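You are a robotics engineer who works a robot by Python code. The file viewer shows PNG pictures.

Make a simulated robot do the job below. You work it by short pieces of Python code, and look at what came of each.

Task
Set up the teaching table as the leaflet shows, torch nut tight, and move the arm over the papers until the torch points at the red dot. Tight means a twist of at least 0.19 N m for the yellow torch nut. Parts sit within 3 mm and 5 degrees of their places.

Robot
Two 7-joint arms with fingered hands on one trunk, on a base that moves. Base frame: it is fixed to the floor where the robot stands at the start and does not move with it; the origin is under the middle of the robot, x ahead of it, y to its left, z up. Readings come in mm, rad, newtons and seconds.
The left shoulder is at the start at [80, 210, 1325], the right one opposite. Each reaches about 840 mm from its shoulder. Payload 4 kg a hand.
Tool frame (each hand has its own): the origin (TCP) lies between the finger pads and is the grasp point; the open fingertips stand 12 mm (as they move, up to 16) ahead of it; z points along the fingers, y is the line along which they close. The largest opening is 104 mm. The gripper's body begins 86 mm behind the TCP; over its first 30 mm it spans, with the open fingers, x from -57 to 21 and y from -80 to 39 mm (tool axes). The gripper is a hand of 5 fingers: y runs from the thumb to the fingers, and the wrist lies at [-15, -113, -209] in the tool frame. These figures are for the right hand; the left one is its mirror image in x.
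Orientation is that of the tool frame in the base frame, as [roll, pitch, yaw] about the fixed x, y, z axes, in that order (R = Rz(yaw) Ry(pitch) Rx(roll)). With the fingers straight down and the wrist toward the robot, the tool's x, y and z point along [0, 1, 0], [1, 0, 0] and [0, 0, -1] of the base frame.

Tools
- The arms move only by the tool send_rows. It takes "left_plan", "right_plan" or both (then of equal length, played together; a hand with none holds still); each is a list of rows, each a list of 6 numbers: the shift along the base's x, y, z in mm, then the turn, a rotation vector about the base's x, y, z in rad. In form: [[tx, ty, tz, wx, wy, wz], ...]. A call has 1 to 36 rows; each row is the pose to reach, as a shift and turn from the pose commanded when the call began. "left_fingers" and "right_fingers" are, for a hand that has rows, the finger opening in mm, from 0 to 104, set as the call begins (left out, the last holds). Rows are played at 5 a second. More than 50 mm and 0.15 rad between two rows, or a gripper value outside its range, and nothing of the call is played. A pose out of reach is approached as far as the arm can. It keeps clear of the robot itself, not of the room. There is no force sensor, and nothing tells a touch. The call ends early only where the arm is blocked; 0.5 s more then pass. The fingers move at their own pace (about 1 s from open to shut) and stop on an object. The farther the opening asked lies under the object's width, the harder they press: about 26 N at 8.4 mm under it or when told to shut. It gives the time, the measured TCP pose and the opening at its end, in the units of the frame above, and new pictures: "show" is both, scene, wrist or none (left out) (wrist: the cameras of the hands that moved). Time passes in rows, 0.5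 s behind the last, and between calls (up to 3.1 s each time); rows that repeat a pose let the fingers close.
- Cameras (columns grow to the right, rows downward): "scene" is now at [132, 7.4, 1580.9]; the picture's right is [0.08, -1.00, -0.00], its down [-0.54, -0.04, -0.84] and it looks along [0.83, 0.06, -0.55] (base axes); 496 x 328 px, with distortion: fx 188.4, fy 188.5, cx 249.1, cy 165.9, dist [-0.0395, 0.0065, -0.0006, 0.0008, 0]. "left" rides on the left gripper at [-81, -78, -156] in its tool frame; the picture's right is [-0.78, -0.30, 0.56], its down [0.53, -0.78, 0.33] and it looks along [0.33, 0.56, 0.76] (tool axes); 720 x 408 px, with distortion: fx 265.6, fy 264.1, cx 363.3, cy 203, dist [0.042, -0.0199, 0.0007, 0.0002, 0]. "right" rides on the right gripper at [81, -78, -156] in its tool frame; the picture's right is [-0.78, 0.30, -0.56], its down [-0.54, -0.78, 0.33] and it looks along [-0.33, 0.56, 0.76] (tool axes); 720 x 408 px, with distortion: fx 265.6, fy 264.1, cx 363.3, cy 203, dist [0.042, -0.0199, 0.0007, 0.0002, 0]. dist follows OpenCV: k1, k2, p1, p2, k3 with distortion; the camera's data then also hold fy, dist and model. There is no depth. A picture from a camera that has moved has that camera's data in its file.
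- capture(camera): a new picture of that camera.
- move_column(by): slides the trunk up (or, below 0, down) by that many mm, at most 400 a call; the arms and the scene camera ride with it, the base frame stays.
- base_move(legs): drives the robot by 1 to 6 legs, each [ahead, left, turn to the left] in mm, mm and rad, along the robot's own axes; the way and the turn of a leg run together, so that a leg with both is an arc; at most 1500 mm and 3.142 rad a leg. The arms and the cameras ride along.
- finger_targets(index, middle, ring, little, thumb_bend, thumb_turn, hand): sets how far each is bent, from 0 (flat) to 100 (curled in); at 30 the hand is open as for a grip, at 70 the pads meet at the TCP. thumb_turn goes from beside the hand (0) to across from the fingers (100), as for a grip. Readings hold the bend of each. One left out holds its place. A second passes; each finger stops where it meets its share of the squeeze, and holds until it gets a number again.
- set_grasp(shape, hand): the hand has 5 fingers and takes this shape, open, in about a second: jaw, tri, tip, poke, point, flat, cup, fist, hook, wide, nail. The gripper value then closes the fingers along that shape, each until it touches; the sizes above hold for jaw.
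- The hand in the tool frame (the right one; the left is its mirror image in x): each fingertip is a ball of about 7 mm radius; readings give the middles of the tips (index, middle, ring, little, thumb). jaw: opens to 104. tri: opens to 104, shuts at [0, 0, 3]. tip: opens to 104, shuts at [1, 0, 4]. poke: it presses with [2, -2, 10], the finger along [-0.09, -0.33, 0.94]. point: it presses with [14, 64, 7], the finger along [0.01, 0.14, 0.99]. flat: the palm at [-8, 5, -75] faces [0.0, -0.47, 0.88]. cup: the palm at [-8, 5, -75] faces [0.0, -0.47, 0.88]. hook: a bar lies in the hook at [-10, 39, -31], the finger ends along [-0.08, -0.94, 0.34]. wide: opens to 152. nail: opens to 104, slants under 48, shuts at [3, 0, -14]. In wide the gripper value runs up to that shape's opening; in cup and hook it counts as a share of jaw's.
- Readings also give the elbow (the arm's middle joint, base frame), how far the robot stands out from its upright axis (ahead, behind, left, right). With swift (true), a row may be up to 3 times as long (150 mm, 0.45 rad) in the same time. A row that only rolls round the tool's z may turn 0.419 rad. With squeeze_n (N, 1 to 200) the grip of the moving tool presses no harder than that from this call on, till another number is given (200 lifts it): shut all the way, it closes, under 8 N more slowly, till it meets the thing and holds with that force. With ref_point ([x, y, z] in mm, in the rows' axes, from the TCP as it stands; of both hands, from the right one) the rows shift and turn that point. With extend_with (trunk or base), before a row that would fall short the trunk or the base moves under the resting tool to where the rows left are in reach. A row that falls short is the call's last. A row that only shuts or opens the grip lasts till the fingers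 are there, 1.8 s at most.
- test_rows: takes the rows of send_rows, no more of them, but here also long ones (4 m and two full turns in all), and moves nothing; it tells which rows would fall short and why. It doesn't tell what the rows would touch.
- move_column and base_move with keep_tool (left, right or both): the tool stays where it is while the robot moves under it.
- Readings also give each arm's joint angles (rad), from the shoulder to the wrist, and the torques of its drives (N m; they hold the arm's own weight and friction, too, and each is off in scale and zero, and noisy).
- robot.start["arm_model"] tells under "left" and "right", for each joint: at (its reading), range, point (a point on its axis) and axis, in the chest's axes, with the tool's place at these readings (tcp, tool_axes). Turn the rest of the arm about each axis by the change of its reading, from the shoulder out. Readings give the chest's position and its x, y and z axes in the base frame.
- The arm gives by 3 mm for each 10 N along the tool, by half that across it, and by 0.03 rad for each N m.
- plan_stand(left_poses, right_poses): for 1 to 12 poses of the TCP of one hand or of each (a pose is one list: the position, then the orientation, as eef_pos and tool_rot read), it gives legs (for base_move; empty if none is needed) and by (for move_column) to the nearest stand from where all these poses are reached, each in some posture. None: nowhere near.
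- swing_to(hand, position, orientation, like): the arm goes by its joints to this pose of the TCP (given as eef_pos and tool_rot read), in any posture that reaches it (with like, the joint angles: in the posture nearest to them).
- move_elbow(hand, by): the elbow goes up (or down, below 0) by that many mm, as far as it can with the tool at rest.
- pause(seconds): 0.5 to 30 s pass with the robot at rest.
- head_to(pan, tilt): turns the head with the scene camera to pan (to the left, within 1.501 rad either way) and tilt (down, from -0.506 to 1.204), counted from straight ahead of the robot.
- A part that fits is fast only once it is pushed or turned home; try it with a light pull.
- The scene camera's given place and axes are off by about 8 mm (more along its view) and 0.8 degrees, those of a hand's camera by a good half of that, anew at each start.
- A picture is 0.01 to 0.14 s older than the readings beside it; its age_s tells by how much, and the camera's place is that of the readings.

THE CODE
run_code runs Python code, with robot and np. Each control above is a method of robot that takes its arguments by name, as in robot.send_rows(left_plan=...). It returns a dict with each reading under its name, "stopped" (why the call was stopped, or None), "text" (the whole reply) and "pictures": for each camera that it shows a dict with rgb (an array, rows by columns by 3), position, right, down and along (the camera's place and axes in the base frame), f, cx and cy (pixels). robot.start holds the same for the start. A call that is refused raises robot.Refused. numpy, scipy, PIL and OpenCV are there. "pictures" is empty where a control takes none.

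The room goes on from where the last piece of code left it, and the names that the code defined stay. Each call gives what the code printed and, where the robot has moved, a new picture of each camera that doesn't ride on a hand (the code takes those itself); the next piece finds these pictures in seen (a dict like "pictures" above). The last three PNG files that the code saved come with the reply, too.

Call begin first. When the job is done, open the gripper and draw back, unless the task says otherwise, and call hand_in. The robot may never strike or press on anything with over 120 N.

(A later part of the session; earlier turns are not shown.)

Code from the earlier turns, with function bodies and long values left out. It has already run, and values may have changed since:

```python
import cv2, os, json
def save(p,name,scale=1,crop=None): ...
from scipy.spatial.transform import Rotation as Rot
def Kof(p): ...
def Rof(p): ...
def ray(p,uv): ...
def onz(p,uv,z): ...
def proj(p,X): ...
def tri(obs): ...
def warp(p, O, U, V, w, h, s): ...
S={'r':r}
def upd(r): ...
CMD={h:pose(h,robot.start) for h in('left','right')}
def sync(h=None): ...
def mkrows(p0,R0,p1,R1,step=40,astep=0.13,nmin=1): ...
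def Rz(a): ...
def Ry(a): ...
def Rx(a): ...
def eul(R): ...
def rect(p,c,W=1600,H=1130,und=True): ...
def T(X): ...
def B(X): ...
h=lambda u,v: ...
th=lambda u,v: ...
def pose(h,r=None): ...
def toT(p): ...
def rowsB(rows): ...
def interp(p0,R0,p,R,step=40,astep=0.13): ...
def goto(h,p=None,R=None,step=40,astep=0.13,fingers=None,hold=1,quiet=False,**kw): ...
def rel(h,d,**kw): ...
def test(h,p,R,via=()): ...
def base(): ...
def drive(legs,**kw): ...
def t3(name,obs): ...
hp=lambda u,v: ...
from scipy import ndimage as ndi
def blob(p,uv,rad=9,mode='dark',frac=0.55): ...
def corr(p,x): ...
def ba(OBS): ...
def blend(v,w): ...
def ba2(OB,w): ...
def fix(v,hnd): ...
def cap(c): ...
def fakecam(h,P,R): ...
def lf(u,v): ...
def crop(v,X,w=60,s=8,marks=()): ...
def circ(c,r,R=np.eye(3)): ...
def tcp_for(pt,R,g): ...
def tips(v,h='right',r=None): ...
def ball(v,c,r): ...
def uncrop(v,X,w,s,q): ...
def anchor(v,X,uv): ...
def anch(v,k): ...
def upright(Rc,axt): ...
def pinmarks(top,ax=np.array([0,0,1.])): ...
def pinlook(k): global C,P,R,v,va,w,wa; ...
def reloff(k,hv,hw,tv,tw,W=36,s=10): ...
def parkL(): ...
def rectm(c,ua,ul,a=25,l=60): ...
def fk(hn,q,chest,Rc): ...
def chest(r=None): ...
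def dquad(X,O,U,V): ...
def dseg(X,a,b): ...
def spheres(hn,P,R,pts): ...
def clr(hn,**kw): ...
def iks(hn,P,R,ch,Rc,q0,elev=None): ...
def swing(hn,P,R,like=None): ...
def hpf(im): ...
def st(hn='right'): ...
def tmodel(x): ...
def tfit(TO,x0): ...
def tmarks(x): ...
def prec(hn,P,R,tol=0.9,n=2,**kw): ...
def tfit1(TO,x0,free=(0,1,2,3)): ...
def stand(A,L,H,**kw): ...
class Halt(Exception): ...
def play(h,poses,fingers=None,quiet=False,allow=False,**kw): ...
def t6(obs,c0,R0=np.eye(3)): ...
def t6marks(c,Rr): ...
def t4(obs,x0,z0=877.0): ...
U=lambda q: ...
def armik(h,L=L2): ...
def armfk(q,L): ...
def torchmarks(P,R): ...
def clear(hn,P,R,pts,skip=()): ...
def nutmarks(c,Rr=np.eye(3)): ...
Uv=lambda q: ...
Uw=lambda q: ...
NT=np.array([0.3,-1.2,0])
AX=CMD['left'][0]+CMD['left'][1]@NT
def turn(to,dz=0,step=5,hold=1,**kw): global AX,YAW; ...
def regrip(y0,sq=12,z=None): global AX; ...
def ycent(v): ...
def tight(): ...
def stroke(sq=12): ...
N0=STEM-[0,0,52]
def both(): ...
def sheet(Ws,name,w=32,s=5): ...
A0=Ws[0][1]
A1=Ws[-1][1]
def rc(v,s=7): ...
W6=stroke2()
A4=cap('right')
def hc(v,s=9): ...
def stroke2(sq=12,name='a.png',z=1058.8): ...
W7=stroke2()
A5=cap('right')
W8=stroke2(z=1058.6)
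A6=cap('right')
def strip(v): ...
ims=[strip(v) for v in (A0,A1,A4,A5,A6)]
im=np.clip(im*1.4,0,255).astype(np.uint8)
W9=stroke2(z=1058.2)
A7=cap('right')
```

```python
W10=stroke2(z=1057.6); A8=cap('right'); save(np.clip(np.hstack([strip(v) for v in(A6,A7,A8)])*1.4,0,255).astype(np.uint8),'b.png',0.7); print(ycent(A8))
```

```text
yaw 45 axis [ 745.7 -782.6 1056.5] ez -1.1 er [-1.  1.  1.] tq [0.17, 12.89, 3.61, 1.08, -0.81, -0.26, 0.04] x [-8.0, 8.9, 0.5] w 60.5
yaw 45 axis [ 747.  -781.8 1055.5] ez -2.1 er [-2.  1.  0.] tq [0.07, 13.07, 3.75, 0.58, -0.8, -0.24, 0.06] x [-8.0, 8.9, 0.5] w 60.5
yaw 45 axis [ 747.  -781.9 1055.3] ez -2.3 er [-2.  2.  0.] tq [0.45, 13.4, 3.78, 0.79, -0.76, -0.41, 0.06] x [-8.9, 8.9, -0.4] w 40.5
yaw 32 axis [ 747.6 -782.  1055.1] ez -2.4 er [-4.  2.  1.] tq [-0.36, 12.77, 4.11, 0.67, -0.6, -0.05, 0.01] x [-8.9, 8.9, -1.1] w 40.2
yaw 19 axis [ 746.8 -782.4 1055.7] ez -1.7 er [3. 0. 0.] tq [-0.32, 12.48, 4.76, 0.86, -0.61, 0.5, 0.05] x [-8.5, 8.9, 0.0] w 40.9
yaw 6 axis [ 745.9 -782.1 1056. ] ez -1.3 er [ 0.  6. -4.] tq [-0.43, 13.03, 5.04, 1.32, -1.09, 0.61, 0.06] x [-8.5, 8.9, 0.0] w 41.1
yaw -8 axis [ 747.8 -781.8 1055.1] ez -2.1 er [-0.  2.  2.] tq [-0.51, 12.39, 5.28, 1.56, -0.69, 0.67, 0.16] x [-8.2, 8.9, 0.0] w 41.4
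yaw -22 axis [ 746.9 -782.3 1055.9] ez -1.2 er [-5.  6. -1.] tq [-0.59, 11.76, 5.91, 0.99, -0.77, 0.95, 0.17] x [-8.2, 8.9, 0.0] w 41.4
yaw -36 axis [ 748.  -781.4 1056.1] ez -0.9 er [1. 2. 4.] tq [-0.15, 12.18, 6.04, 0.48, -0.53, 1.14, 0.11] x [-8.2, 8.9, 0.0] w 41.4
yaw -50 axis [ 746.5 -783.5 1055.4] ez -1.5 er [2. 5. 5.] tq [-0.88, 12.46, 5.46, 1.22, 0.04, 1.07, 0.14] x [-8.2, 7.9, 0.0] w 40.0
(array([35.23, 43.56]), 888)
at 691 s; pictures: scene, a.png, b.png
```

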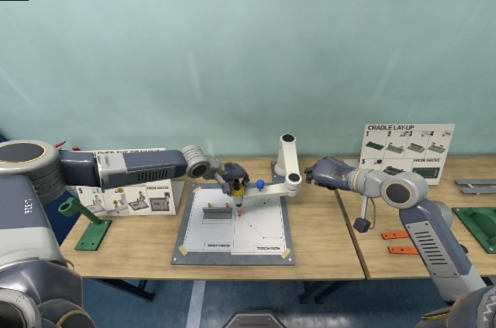

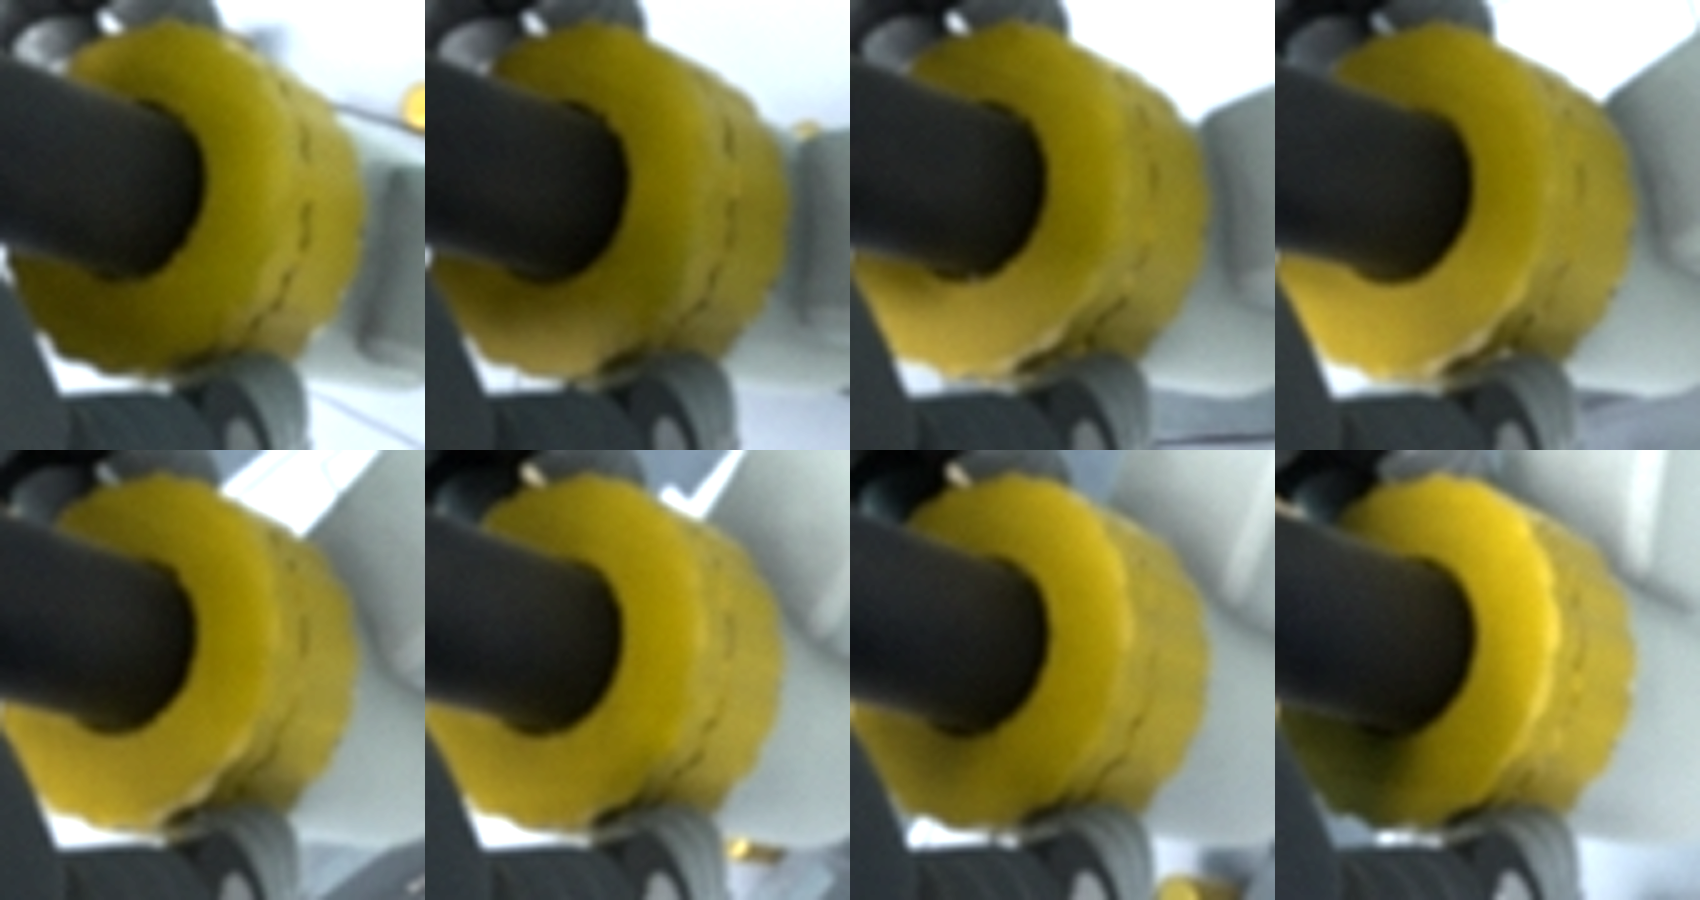

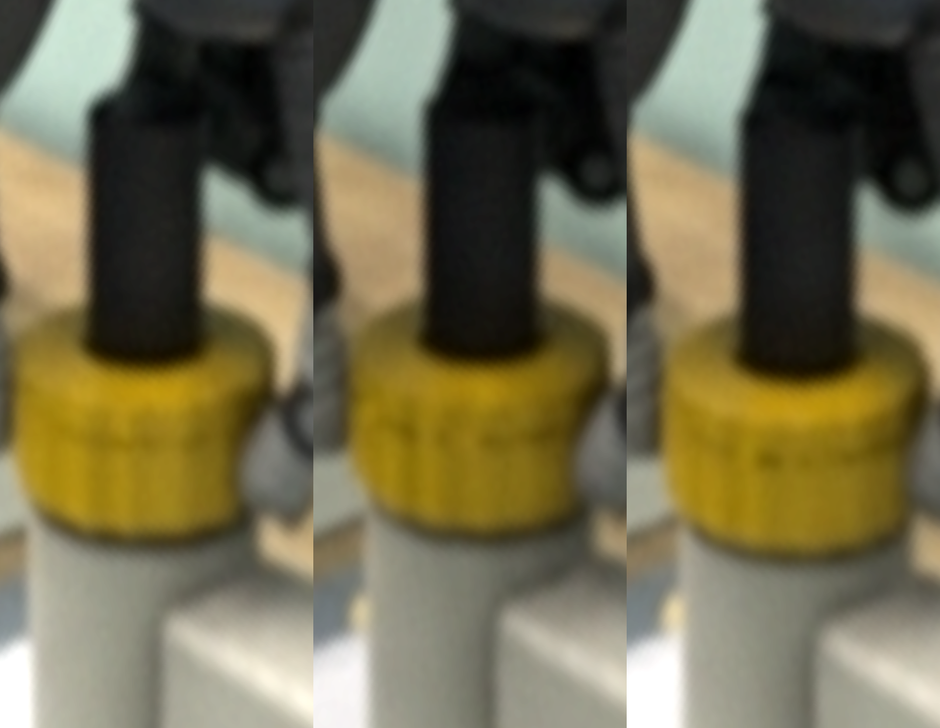

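```python
W11=stroke2(z=1057.4); A9=cap('right'); save(np.clip(np.hstack([strip(v) for v in(A7,A8,A9)])*1.4,0,255).astype(np.uint8),'b.png',0.7); print(ycent(A9)); print(S['r']['chest position'], S['r']['robot x, y, heading'])
```

```text
yaw 45 axis [ 749.  -785.6 1055.9] ez -1.5 er [-3.  1.  1.] tq [0.41, 13.42, 3.74, 1.17, -0.77, -0.32, 0.05] x [-7.5, 8.8, 0.9] w 60.0
yaw 45 axis [ 746.9 -782.  1056.5] ez -0.9 er [-3.  0. -0.] tq [0.25, 13.73, 3.89, 0.93, -0.73, -0.36, 0.11] x [-7.5, 8.8, 0.9] w 60.0
yaw 45 axis [ 747.1 -781.2 1055.8] ez -1.6 er [-3. -0. -0.] tq [-0.24, 13.56, 4.1, 0.8, -0.77, -0.2, 0.07] x [-8.5, 9.8, -0.1] w 37.9
yaw 32 axis [ 746.8 -781.9 1056.6] ez -0.7 er [1. 2. 3.] tq [0.03, 13.09, 4.01, 1.46, -0.65, -0.4, -0.08] x [-8.5, 9.8, -0.5] w 37.5
yaw 19 axis [ 745.6 -783.2 1056.2] ez -1.0 er [-1.  6.  3.] tq [0.27, 13.12, 3.95, 1.02, -0.79, -0.25, -0.04] x [-8.5, 9.8, 0.7] w 37.2
yaw 6 axis [ 746.6 -783.6 1056.6] ez -0.5 er [ 1. -3.  5.] tq [1.49, 12.93, 3.84, 1.01, -0.58, -0.57, -0.12] x [-8.5, 9.8, 0.7] w 37.0
yaw -8 axis [ 745.3 -783.4 1056.1] ez -0.9 er [ 3.  0. -0.] tq [1.11, 11.94, 3.93, 0.52, -0.78, -0.29, -0.08] x [-8.5, 9.0, -0.5] w 37.1
yaw -22 axis [ 745.7 -783.7 1055.8] ez -1.1 er [-3.  2.  1.] tq [1.62, 12.97, 4.15, 0.46, -0.48, -0.04, -0.13] x [-8.5, 9.0, -0.5] w 36.6
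yaw -36 axis [ 746.6 -783.  1056.2] ez -0.6 er [-1.  1.  2.] tq [1.81, 13.09, 4.08, 0.47, -0.27, 0.17, -0.1] x [-8.5, 9.0, 0.9] w 36.5
yaw -50 axis [ 746.7 -783.3 1055.3] ez -1.4 er [-1. -2.  5.] tq [1.63, 12.53, 4.51, 0.1, -0.02, 0.32, -0.07] x [-8.5, 9.0, 0.0] w 36.5
(array([31.98, 38.93]), 946)
[455.2, -738.5, 1378.9] [453.6, -738.4, 0.289]
at 706 s; pictures: scene, a.png, b.png
```

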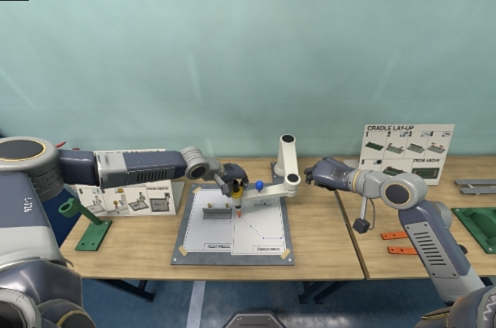

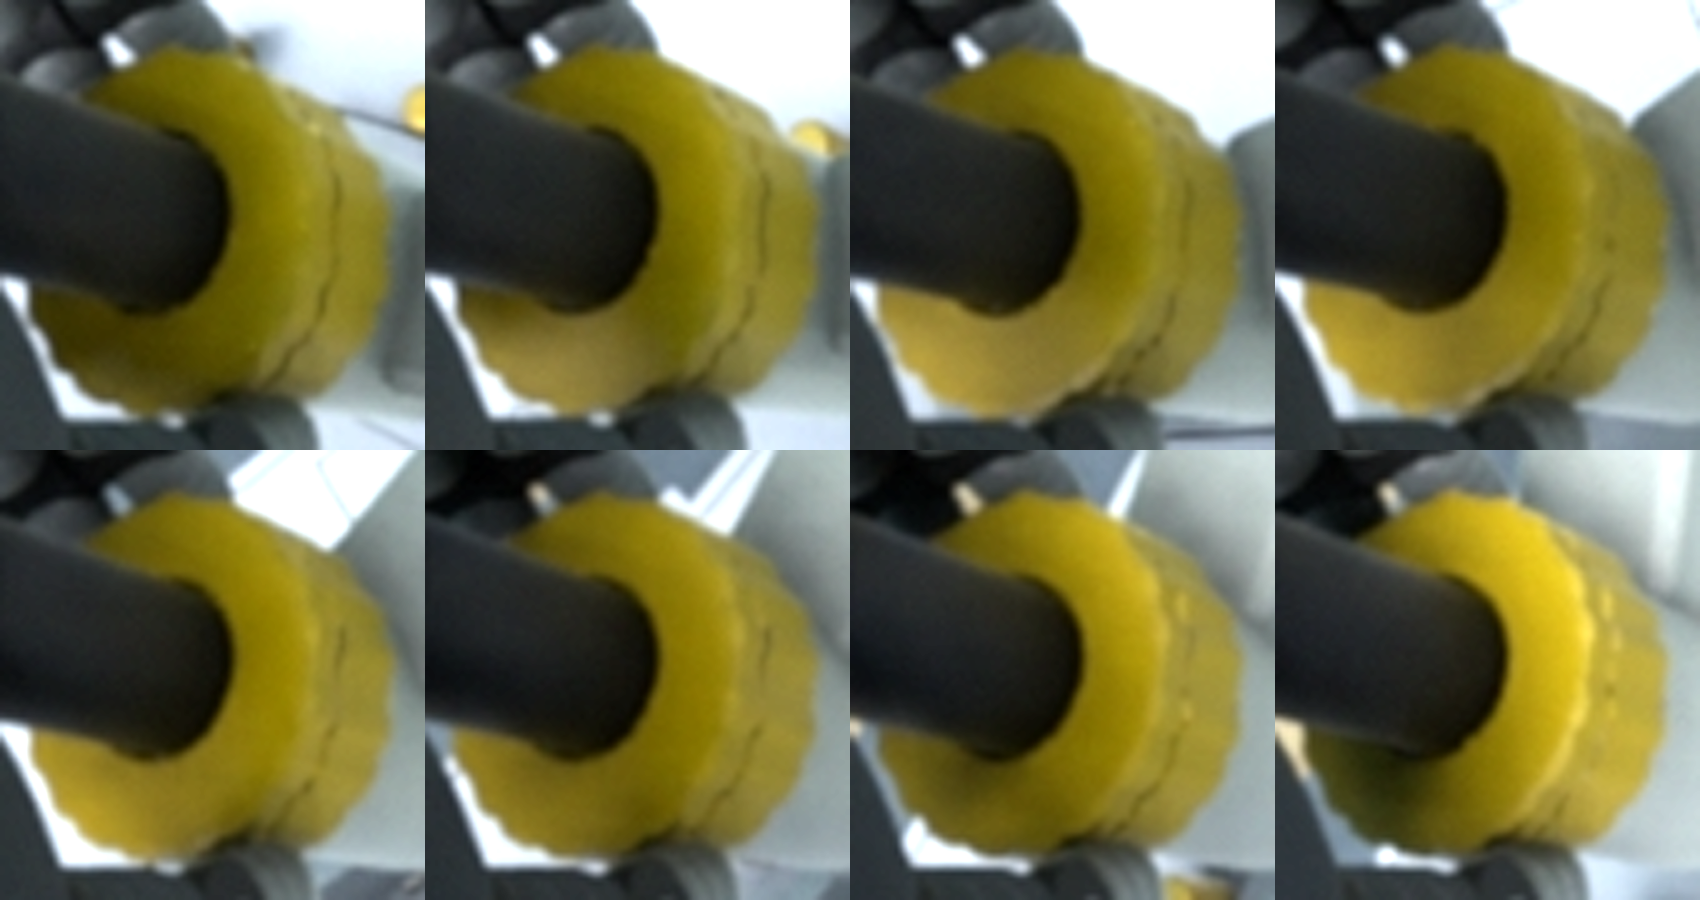

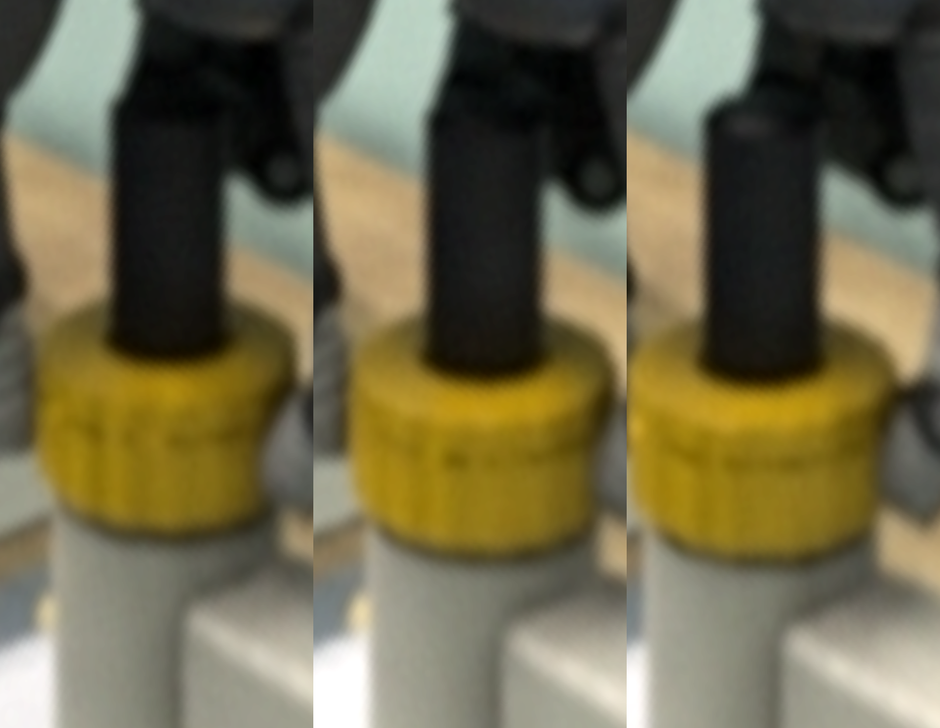

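```python
def strip2(v,z0=1130,z1=975):
    C=A0['position']; ax=np.array([746.3,-783.3]); d=(C[:2]-ax); d/=np.linalg.norm(d); t=np.array([-d[1],d[0]])
    zs=np.arange(z0,z1,-.125); ts=np.arange(-28,28,.125)
    Z,T=np.meshgrid(zs,ts,indexing='ij'); X=np.c_[ax[0]+T.ravel()*t[0],ax[1]+T.ravel()*t[1],Z.ravel()]
    uv=proj(A0,X).astype(np.float32).reshape(Z.shape+(2,))
    return cv2.remap(v['rgb'],uv[...,0],uv[...,1],cv2.INTER_CUBIC)
def meas(v):
    im=strip2(v).astype(float); g=im.mean(2)
    row=g[300:380].mean(0); dark=np.where(row<50)[0]; dark=dark[(dark>60)&(dark<380)]; c=int(dark.mean())
    p=im[:,c-30:c+10].mean(1); y=(p[:,0]-p[:,2]); gg=p.mean(1)
    def edge(s,a,b,sg):
        d=ndi.gaussian_filter1d(s,4,order=1)*sg; i=a+np.argmax(d[a:b]); return i/8
    return c/8, edge(y,430,600,1), edge(y,700,850,-1), edge(gg,1020,1230,-1)
As=[A0,A1,A4,A5,A6,A7,A8,A9]
for v in As:
    m=meas(v); print(np.round(m,1),'top-hb %.2f bot-hb %.2f'%(m[3]-m[1],m[3]-m[2]))
save(np.clip(np.hstack([strip2(v) for v in(A0,A5,A7,A9)])*1.4,0,255).astype(np.uint8),'b.png',0.8)
```

```text
[ 28.2  63.8  93.2 149.8] top-hb 86.00 bot-hb 56.50
[ 29.4  65.2  95.5 151.9] top-hb 86.62 bot-hb 56.38
[ 27.   67.   97.4 153.6] top-hb 86.62 bot-hb 56.25
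[ 25.1  66.4  96.9 152.4] top-hb 86.00 bot-hb 55.50
[ 25.9  65.5  95.1 150.2] top-hb 84.75 bot-hb 55.12
[ 29.9  64.8  94.5 148.9] top-hb 84.12 bot-hb 54.38
[ 30.5  68.   98.2 152.9] top-hb 84.88 bot-hb 54.62
[ 24.2  69.   98.9 153.6] top-hb 84.62 bot-hb 54.75
at 706 s; pictures: b.png
```

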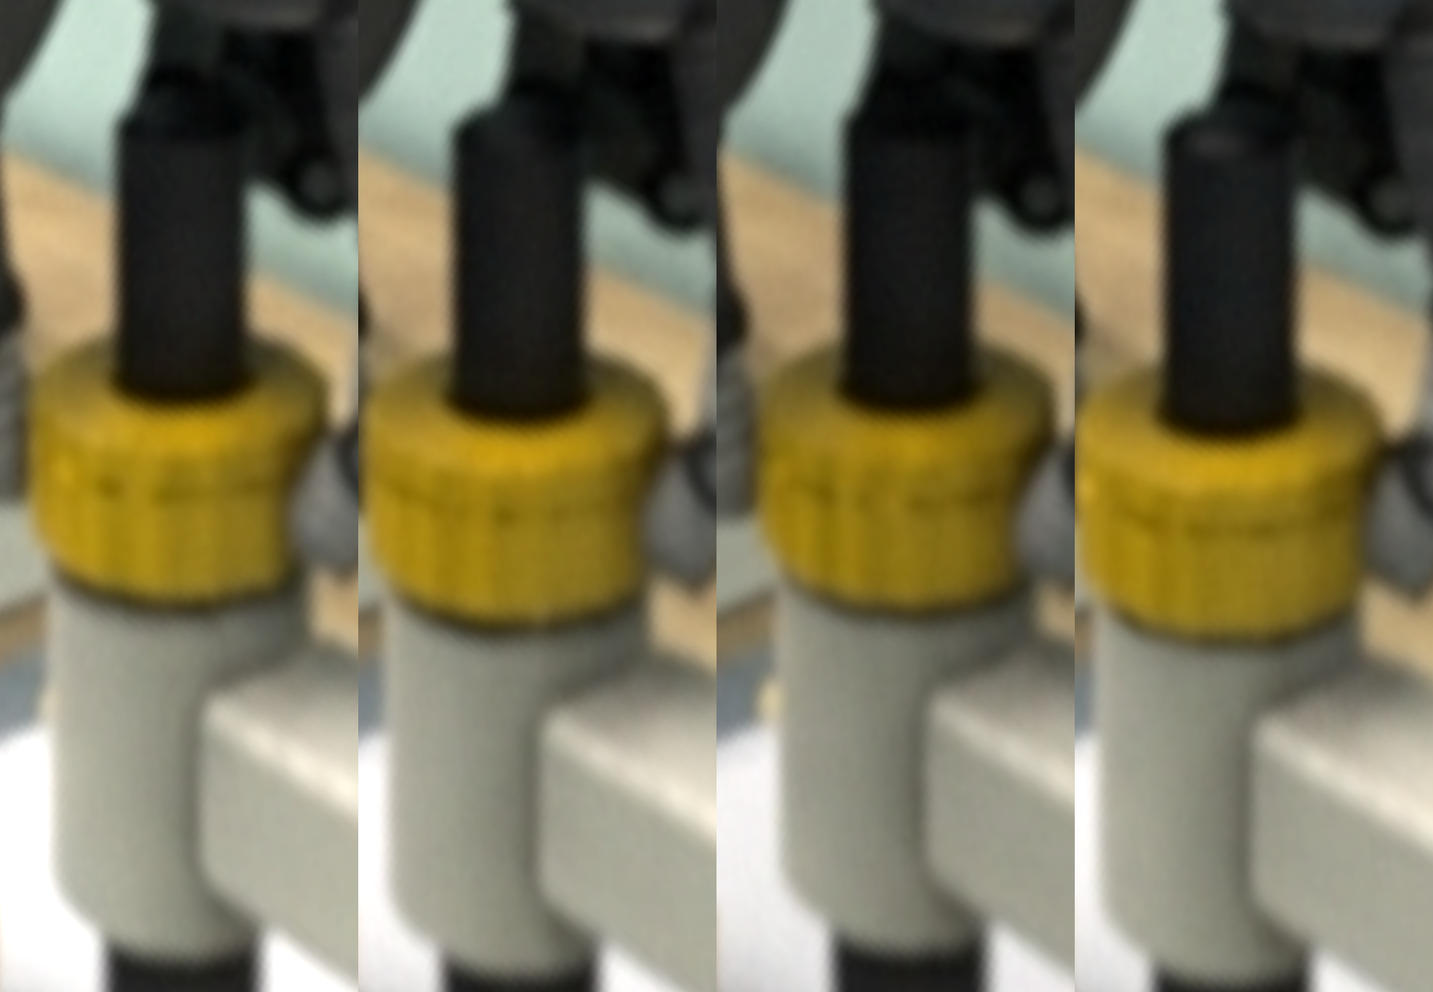

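```python
from scipy.optimize import least_squares
def nutc(v,zt=1066,show=False):
    P,R=v['tool']; c0=np.array([P[0],P[1]])
    # radial search for the dark->yellow edge on the camera side
    d=v['position'][:2]-c0; a0=np.arctan2(d[1],d[0])
    im=v['rgb'].astype(np.float32); y=im[...,0]-im[...,2]
    c=c0.copy()
    for it in range(3):
        pts=[]
        for a in a0+np.radians(np.arange(-80,81,8)):
            rs=np.arange(3,17,.1); X=np.c_[c[0]+rs*np.cos(a),c[1]+rs*np.sin(a),np.full(len(rs),zt)]
            uv=proj(v,X).astype(np.float32); s=cv2.remap(y,uv[:,:1].copy(),uv[:,1:].copy(),cv2.INTER_LINEAR)[:,0]
            th=(s[:5].mean()+np.percentile(s,85))/2; i=np.argmax(s>th)
            if i>0: pts.append(X[i,:2])
        pts=np.array(pts)
        f=least_squares(lambda q:np.linalg.norm(pts-q[:2],axis=1)-q[2],[*c,11],loss='soft_l1',f_scale=.3); rr=f.x[2]
        f=least_squares(lambda q:np.linalg.norm(pts-q[:2],axis=1)-11,c,loss='soft_l1',f_scale=.3); c=f.x
    return c,(R.T@(np.r_[c,zt]-P))[:2],rr
for nm,W in (('6',W6),('7',W7),('8',W8),('9',W9),('10',W10),('11',W11)):
    for k in(0,3,7):
        c,t,rr=nutc(W[k]); print(nm,k,c.round(1),t.round(1),round(rr,1))
```

```text
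6 0 [ 748.2 -782.3] [-0.5  0. ] 12.2
6 3 [ 748.3 -784.1] [-1.6  0.3] 11.8
6 7 [ 745.5 -784.9] [-1.1  0.4] 12.1
7 0 [ 744.1 -784.8] [ 0.4 -3.8] 12.0
7 3 [ 744.2 -784.6] [-0.5 -4.1] 11.8
7 7 [ 745.5 -782.1] [-0.2 -3.3] 12.0
8 0 [ 743.7 -781.5] [ 3.4 -2. ] 12.3
8 3 [ 744.8 -780.7] [ 2.9 -2.3] 11.7
8 7 [ 747.2 -780. ] [ 3.8 -2.8] 12.3
9 0 [ 745.2 -780. ] [3.2 0.3] 12.0
9 3 [ 747.2 -779.7] [ 3.1 -0.3] 11.6
9 7 [ 750.8 -780.7] [ 4.3 -0.5] 12.0
10 0 [ 750.1 -781.2] [-1.4  1.4] 11.7
10 3 [ 749.2 -782. ] [0.1 2. ] 11.7
10 7 [ 747.5 -785.8] [-0.5  1.2] 11.8
11 0 [ 747.6 -785.7] [-3.2 -4.1] 11.8
11 3 [ 744.7 -787.3] [-3.1 -3.5] 11.6
11 7 [ 741.8 -784.1] [-3.9 -3.7] 11.7
at 706 s; pictures: none, as the robot has not moved
```

```python
def nutc(v,zt=1066):
    P,R=v['tool']; c0=np.array([P[0],P[1]])
    d=v['position'][:2]-c0; a0=np.arctan2(d[1],d[0])
    im=v['rgb'].astype(np.float32); y=im[...,0]-im[...,2]; c=c0.copy()
    for it in range(3):
        pts=[]
        for a in a0+np.radians(np.arange(-80,81,8)):
            rs=np.arange(3,17.5,.1); X=np.c_[c[0]+rs*np.cos(a),c[1]+rs*np.sin(a),np.full(len(rs),zt)]
            uv=proj(v,X).astype(np.float32); s=cv2.remap(y,uv[:,:1].copy(),uv[:,1:].copy(),cv2.INTER_LINEAR)[:,0]
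            th=(s[:5].mean()+np.percentile(s,85))/2; i=np.argmax(s>th)
            if i>0: pts.append(X[i,:2])
        pts=np.array(pts)
        f=least_squares(lambda q:np.linalg.norm(pts-q[:2],axis=1)-11.9,c,loss='soft_l1',f_scale=.3); c=f.x
    return c,(R.T@(np.r_[c,zt]-P))[:2]
NOM=np.array([746.6,-783.8]); NT0=np.array([0.3,-1.2,0])
def regrip2(y0=45,sq=12,z=1057.0):
    global AX,NT
    goto('left',fingers=60,hold=3,quiet=True)
    AX[2]=z; w=turn(y0,step=8,hold=2)
    c,t=nutc(w); e=w['tool'][1][:2,:2]@(t-NT0[:2]); print('  nut at',c.round(1),'in hand',t.round(1))
    NT=NT0.copy(); p=CMD['left'][0]+np.r_[np.clip(e,-6,6),0]; AX=p+CMD['left'][1]@NT
    if np.linalg.norm(e)>0.8: w=turn(y0,hold=2); c,t=nutc(w); print('  nut at',c.round(1),'in hand',t.round(1))
    goto('left',fingers=0,hold=5,squeeze_n=sq,quiet=True); w=turn(y0,hold=0)
    c,t=nutc(w); print('  gripped: nut at',c.round(1),'in hand',t.round(1))
    NT=np.r_[np.clip(t,-5,5),0]; AX=CMD['left'][0]+CMD['left'][1]@NT
    return w,c
def stroke3(sq=12,z=1057.0,ys=(32,19,6,-8,-22,-36,-50),name='a.png'):
    global AX
    w,c=regrip2(45,sq,z); W=[w]
    for y in ys:
        e=NOM-c; n=np.linalg.norm(e)
        if n>1.5: AX[:2]+=e/n*0.8
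        w=turn(y,-0.05); W.append(w); c,t=nutc(w); print('     nut',c.round(1),t.round(1))
        if abs(S['r']['left_joint torques'][6])>0.45: print('HIGH'); break
    Wp=W+[W[-1]]*(8-len(W))
    save(np.vstack([np.hstack([hc(a,5) for a in Wp[0:4]]),np.hstack([hc(a,5) for a in Wp[4:8]])]),name)
    return W
W12=stroke3(); A10=cap('right'); print(meas(A10))
save(np.clip(np.hstack([strip(v) for v in(A8,A9,A10)])*1.4,0,255).astype(np.uint8),'b.png',0.7)
```

```text
yaw 45 axis [ 744.3 -782.  1055.4] ez -1.6 er [-5.  3. -4.] tq [0.27, 13.59, 3.68, 1.03, -0.75, -0.3, 0.05] x [-9.0, 9.2, 0.7] w 60.9
  nut at [ 742.2 -782.8] in hand [ 1.2 -3.2]
yaw 45 axis [ 741.5 -783.  1055.5] ez -1.5 er [-5.  3. -4.] tq [0.09, 13.15, 3.67, 0.62, -0.74, -0.32, 0.03] x [-9.0, 9.2, 0.7] w 60.9
  nut at [ 741.9 -782.2] in hand [ 0.6 -0.5]
yaw 45 axis [ 741.8 -782.6 1055.4] ez -1.6 er [-5.  4. -3.] tq [0.07, 13.8, 4.0, 0.7, -0.92, -0.36, 0.08] x [-8.6, 8.6, -0.1] w 39.4
  gripped: nut at [ 742. -782.] in hand [ 0.5 -0.7]
yaw 32 axis [ 743.5 -782.8 1054.9] ez -2.0 er [-2.  3.  4.] tq [0.58, 14.02, 3.98, 0.93, -0.99, -0.23, 0.04] x [-8.6, 8.6, -0.1] w 39.4
     nut [ 743.4 -782.9] [ 0.5 -0.9]
yaw 19 axis [ 744.6 -781.9 1054.6] ez -2.3 er [-5.  5. -2.] tq [-1.3, 12.81, 5.3, 0.63, -1.24, 0.53, 0.13] x [-9.1, 7.9, -0.1] w 39.4
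     nut [ 744.7 -781.9] [ 0.5 -0.7]
yaw 6 axis [ 745.7 -783.3 1054.7] ez -2.1 er [0. 1. 0.] tq [-1.4, 13.91, 6.64, 1.05, -1.26, 0.68, 0.11] x [-9.1, 8.6, -0.8] w 39.3
     nut [ 745.7 -783.6] [ 0.2 -0.8]
yaw -8 axis [ 745.  -783.5 1055.3] ez -1.5 er [-0.  3.  8.] tq [-0.73, 11.76, 5.16, 1.54, -0.74, 0.5, -0.01] x [-8.1, 9.0, -3.4] w 39.4
     nut [ 745.5 -784.4] [-0.3 -0.2]
yaw -22 axis [ 747.3 -784.2 1056.6] ez -0.2 er [2. 1. 8.] tq [0.79, 12.55, 4.07, 0.6, -0.67, 0.19, -0.15] x [-7.8, 9.0, -1.1] w 38.8
     nut [ 749.5 -781.4] [3.9 0.3]
yaw -36 axis [ 745.1 -784.5 1055.6] ez -1.1 er [-4.  1.  3.] tq [1.07, 13.22, 4.13, 0.67, -0.35, 0.38, -0.18] x [-7.9, 6.6, 1.6] w 37.5
     nut [ 751.9 -777.8] [10.   0.9]
yaw -50 axis [ 745.1 -783.5 1055.5] ez -1.1 er [-12.  10.  12.] tq [-0.9, 12.87, 6.49, 0.47, -0.38, 1.51, -0.25] x [-9.7, 7.2, -2.9] w 37.0
     nut [ 753.8 -777.8] [10.7  0.6]
(29.875, np.float64(64.5), np.float64(93.875), np.float64(146.75))
at 723 s; pictures: scene, a.png, b.png
```

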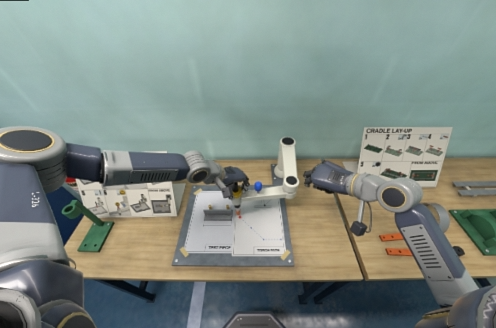

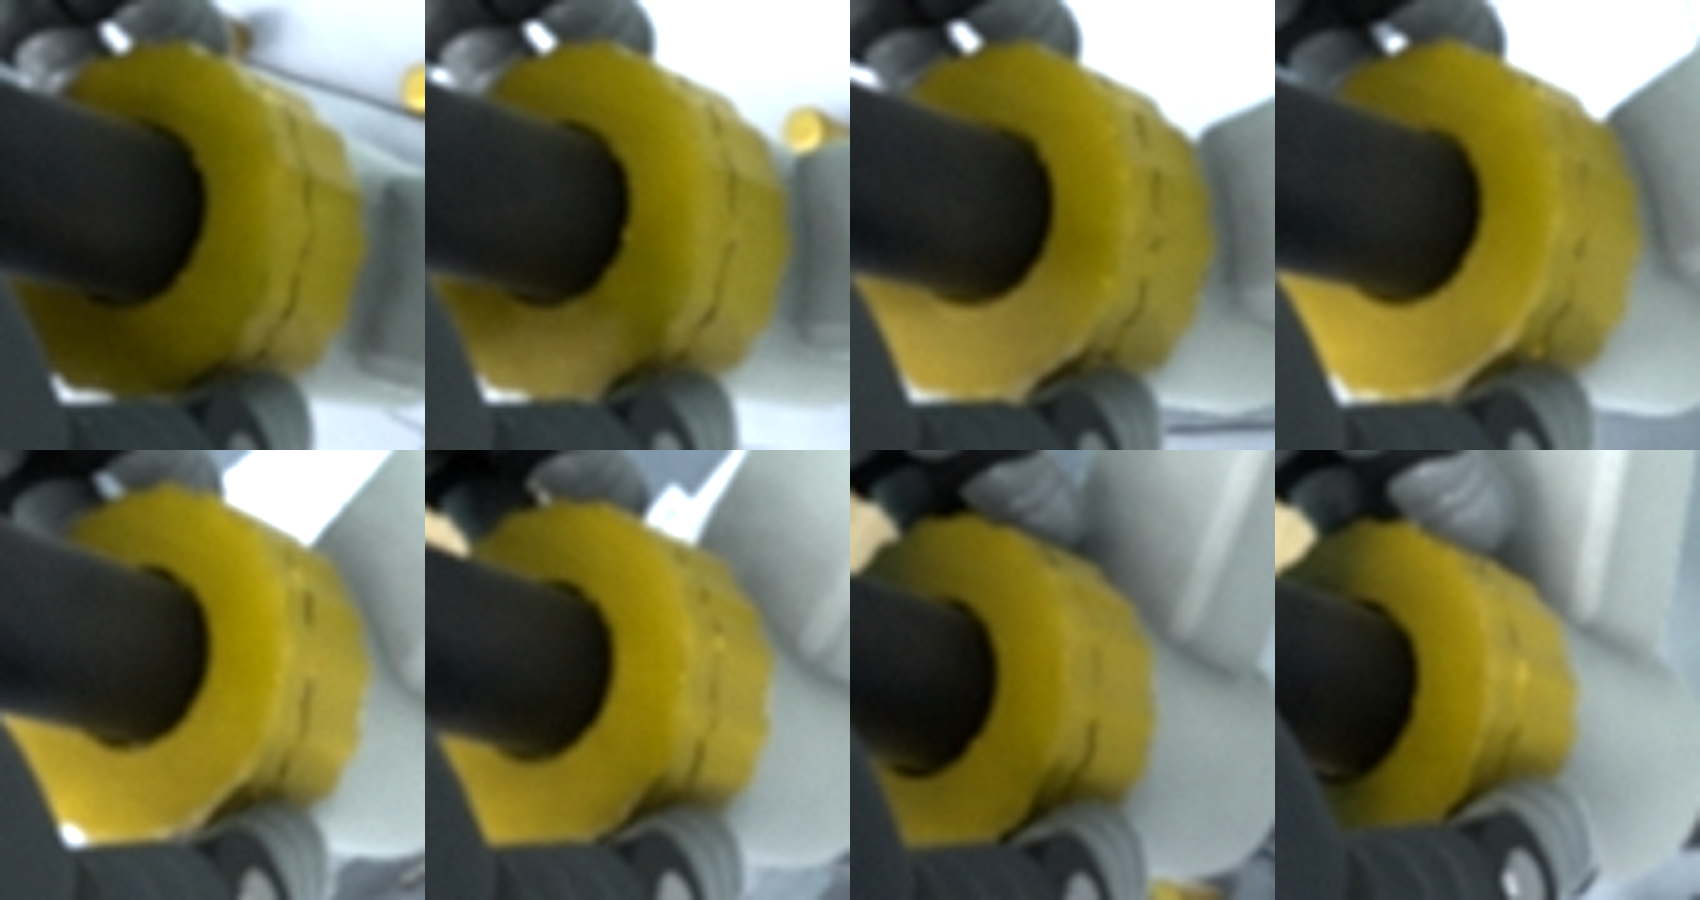

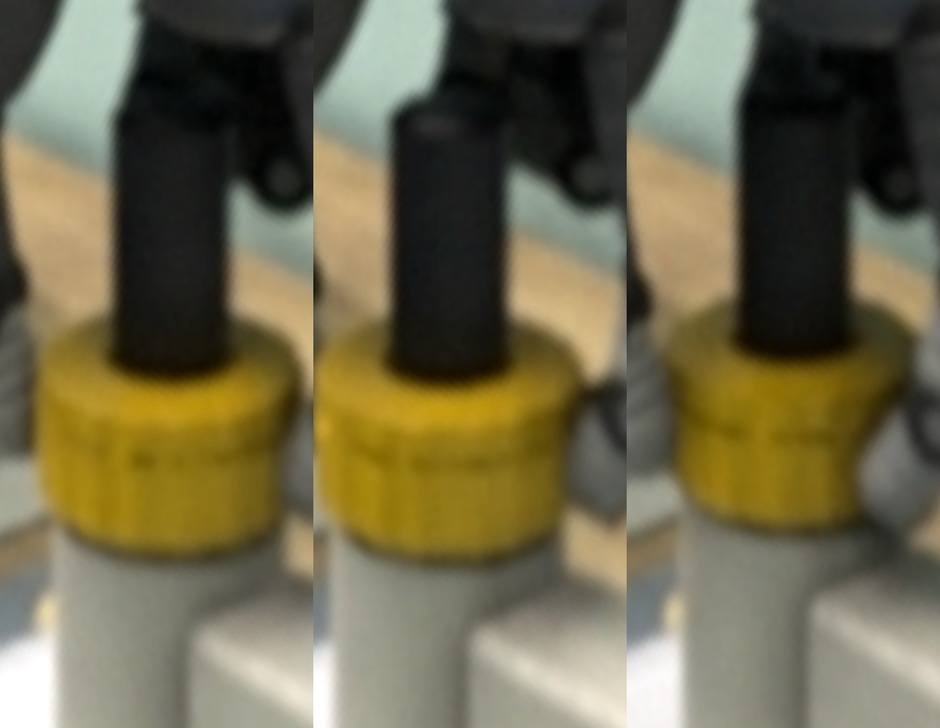

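```python
goto('left',fingers=64,hold=4,quiet=True)
w=turn(-50,hold=1); c,t=nutc(w); print(c,t)
NT=NT0.copy(); e=w['tool'][1][:2,:2]@(t-NT0[:2]); AX=CMD['left'][0]+np.r_[e,0]+CMD['left'][1]@NT
goto('left',AX-CMD['left'][1]@NT,step=4,hold=2,quiet=True)
w=turn(-50,hold=1); c,t=nutc(w); print(c,t)
vr=cap('right')
save(np.hstack([crop(w,N0,60,6),crop(vr,N0,60,6)]),'a.png')
```

```text
yaw -50 axis [ 744.7 -784.9 1055.9] ez -0.8 er [-2.  6.  2.] tq [-0.07, 12.61, 4.83, -0.1, -0.08, 1.0, 0.09] x [-9.6, 8.4, -0.2] w 65.5
[ 750.892 -779.791] [ 8.517 -0.631]
yaw -50 axis [ 750.3 -779.1 1055.7] ez -1.0 er [-1.  4.  1.] tq [0.25, 12.84, 4.6, -0.24, -0.08, 0.99, 0.09] x [-9.6, 8.4, -0.2] w 65.5
[ 750.624 -779.821] [ 0.005 -0.478]
at 728 s; pictures: scene, a.png
```

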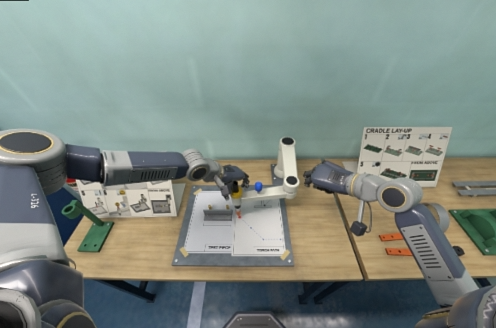

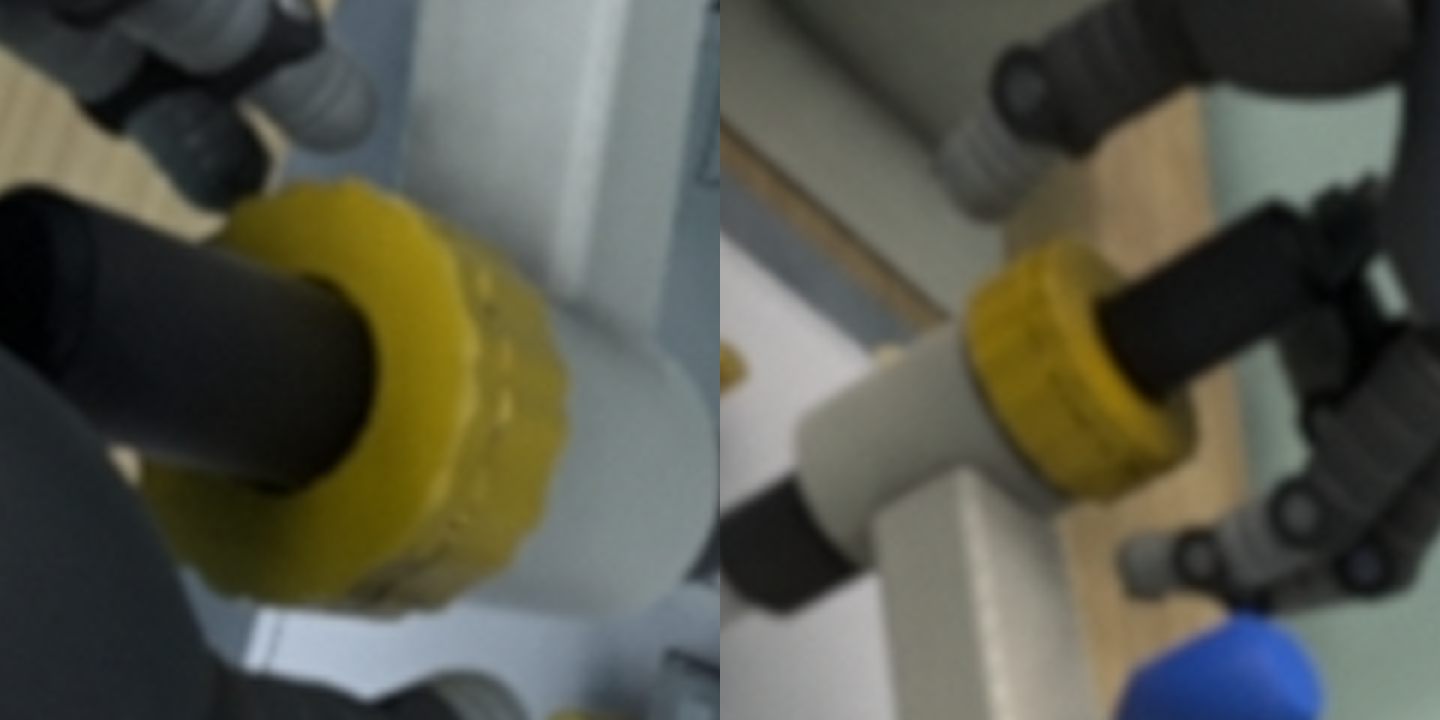

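```python
def jac(r,h='left'):
    am=robot.start['arm_model'][h]; q=np.array(r[h+'_joint angles'])-np.array(am['at'])
    pts=np.array(am['point'],float); ax=np.array(am['axis'],float); tcp=np.array(am['tcp'],float)
    for i in range(7):
        Rr=Rot.from_rotvec(ax[i]/np.linalg.norm(ax[i])*q[i]).as_matrix()
        for j in range(i+1,7): pts[j]=pts[i]+Rr@(pts[j]-pts[i]); ax[j]=Rr@ax[j]
        tcp=pts[i]+Rr@(tcp-pts[i])
    return np.hstack([np.cross(ax,(tcp-pts)/1000),ax])   # tau = Jt @ [F,M] (exerted by the hand), chest axes
def tqavg(n=4):
    T=[]
    for i in range(n):
        r=robot.pause(seconds=0.5); T.append(r['left_joint torques'])
    return np.mean(T,0),np.std(T,0),r
w=turn(24,step=8,hold=1); base={}
for y in (20,14,8,2,-4):
    w=turn(y); m,s,r=tqavg(3); base[y]=m; print(y,m.round(2),s.round(2))
print(jac(r).round(3))
```

```text
yaw 24 axis [ 750.  -779.2 1054.7] ez -2.0 er [-1.  2.  6.] tq [-0.36, 12.54, 4.07, 0.19, -0.85, -0.18, 0.05] x [-9.6, 8.4, -0.2] w 65.5
yaw 20 axis [ 749.9 -778.8 1055.2] ez -1.5 er [1. 3. 5.] tq [0.29, 13.01, 4.18, 0.75, -0.89, -0.03, 0.09] x [-9.6, 8.4, -0.2] w 65.5
20 [ 0.12 12.7   4.29  0.58 -0.85 -0.14  0.07] [0.09 0.05 0.02 0.1  0.03 0.01 0.01]
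yaw 14 axis [ 750.1 -779.1 1055. ] ez -1.6 er [3. 3. 2.] tq [0.32, 13.22, 4.42, 0.84, -0.8, 0.05, 0.02] x [-9.6, 8.4, -0.2] w 65.5
14 [ 0.02 12.67  4.1   0.61 -0.84 -0.07  0.06] [0.03 0.01 0.04 0.09 0.01 0.01 0.02]
yaw 8 axis [ 750.  -779.2 1056.4] ez -0.3 er [-3.  1. -1.] tq [0.05, 12.24, 4.51, 0.55, -0.83, -0.09, 0.1] x [-9.6, 8.4, -0.2] w 65.5
8 [ 0.08 12.5   4.45  0.73 -0.81  0.02  0.07] [0.1  0.08 0.06 0.16 0.01 0.01 0.02]
yaw 2 axis [ 748.7 -779.4 1056.1] ez -0.6 er [-0.  4. -4.] tq [0.42, 12.1, 4.32, 0.76, -0.82, 0.21, 0.04] x [-9.6, 8.4, -0.2] w 65.5
2 [ 0.08 12.35  4.36  0.75 -0.81  0.09  0.07] [0.19 0.12 0.17 0.04 0.   0.   0.03]
yaw -4 axis [ 750.9 -779.7 1056.2] ez -0.5 er [ 2. -0.  4.] tq [0.04, 12.7, 4.8, 0.79, -0.7, 0.17, 0.09] x [-9.6, 8.4, -0.2] w 65.5
-4 [ 0.16 12.18  4.36  0.51 -0.77  0.18  0.06] [0.14 0.2  0.05 0.02 0.01 0.01 0.02]
[[ 0.152  0.449  0.    -0.003  0.     1.   ]
 [ 0.299  0.135  0.348  0.41  -0.912  0.001]
 [ 0.141 -0.279  0.322 -0.911 -0.409  0.044]
 [-0.377 -0.232 -0.005 -0.196  0.336 -0.921]
 [-0.174 -0.019 -0.092 -0.299  0.874  0.382]
 [-0.011 -0.235  0.019 -0.798 -0.009 -0.602]
 [ 0.01  -0.036  0.009 -0.602  0.038  0.797]]
at 742 s; pictures: scene
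```

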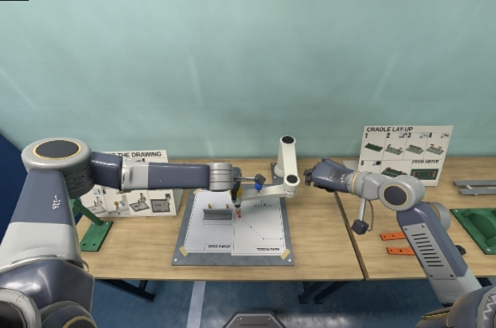

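```python
by=np.array(sorted(base)); bt=np.array([base[y] for y in by]); bfit=np.polyfit(by,bt,1)
def wrench(y,m,r):
    d=m-(bfit[0]*y+bfit[1]); J=jac(r); sg=np.array([.25,.3,.25,.2,.06,.07,.025]); pr=np.array([15,15,15,.15,.15,2.])
    A=np.vstack([J/sg[:,None],np.diag(1/pr)]); b=np.r_[d/sg,np.zeros(6)]
    x=np.linalg.lstsq(A,b,rcond=None)[0]; cov=np.linalg.inv(A.T@A); return x,np.sqrt(cov[5,5])
w,c=regrip2(20,20,1057.0); W=[w]; t0=nutc(w)[1]
m,s,r=tqavg(2); print('wrench',wrench(20,m,r)[0].round(2))
for y in (17,14,11,8,5,2,-1):
    w=turn(y,0,step=1.5); W.append(w); c,t=nutc(w); m,s,r=tqavg(2); x,sd=wrench(y,m,r)
    print('     nut',c.round(1),t.round(1),'wrench',x.round(2),round(sd,2))
    if x[5]<-0.42 or np.linalg.norm(t-t0)>4: break
Wp=W+[W[-1]]*(8-len(W))
save(np.vstack([np.hstack([hc(a,5) for a in Wp[0:4]]),np.hstack([hc(a,5) for a in Wp[4:8]])]),'a.png'); W13=W
```

```text
yaw 20 axis [ 750.8 -779.  1056.4] ez -0.6 er [-2.  6. -2.] tq [0.13, 13.33, 3.89, 0.6, -0.84, -0.02, 0.0] x [-9.3, 8.5, 0.1] w 60.2
  nut at [ 750.4 -779.2] in hand [ 0.2 -1.7]
yaw 20 axis [ 750.3 -779.3 1056.3] ez -0.7 er [-3.  4. -3.] tq [-0.41, 12.23, 4.19, 1.6, -0.66, -0.08, 0.09] x [-9.0, 10.3, -1.1] w 35.7
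  gripped: nut at [ 749.4 -779.5] in hand [ 0.4 -2.3]
wrench [-1.31 -0.35  0.83 -0.04 -0.   -0.07]
yaw 17 axis [ 748.3 -778.8 1055.6] ez -1.4 er [-3.  3.  3.] tq [-0.3, 12.12, 3.9, 1.55, -0.45, 0.27, -0.07] x [-9.0, 10.3, -1.0] w 35.6
     nut [ 748.3 -779.5] [-0.3 -2.5] wrench [ 0.19 -1.77 -2.25  0.    0.01 -0.18] 0.07
yaw 14 axis [ 749.7 -778.8 1056.4] ez -0.7 er [-1.  3.  9.] tq [-1.32, 11.71, 4.63, 1.17, -0.81, 0.42, -0.12] x [-9.0, 9.0, -1.9] w 35.2
     nut [ 750.1 -779.8] [-0.7 -2.2] wrench [-0.12 -1.68 -0.61  0.05  0.06 -0.27] 0.07
yaw 11 axis [ 749.3 -780.  1056. ] ez -1.0 er [ 1.  6. 10.] tq [0.14, 12.39, 3.65, 1.1, -0.6, 0.17, -0.22] x [-9.0, 9.0, -1.3] w 35.1
     nut [ 749.4 -780.6] [-0.3 -2.3] wrench [-0.81  1.08 -1.56  0.   -0.   -0.31] 0.07
yaw 8 axis [ 749.7 -779.8 1055.2] ez -1.8 er [-3.  4. 12.] tq [-0.63, 10.9, 3.61, 1.23, -0.46, 0.15, -0.23] x [-9.0, 9.0, 0.0] w 35.1
     nut [ 749.7 -781. ] [-0.8 -2.4] wrench [-2.44 -0.03 -1.81 -0.03  0.04 -0.35] 0.07
yaw 5 axis [ 749.2 -779.  1056. ] ez -1.0 er [ 0.  3. 16.] tq [-1.46, 10.29, 3.5, 1.84, -0.24, 0.43, -0.26] x [-9.0, 9.0, 0.0] w 35.3
     nut [ 749.7 -780.3] [-0.9 -1.9] wrench [-2.35 -0.66 -2.35 -0.02  0.03 -0.43] 0.07
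at 757 s; pictures: scene, a.png
```

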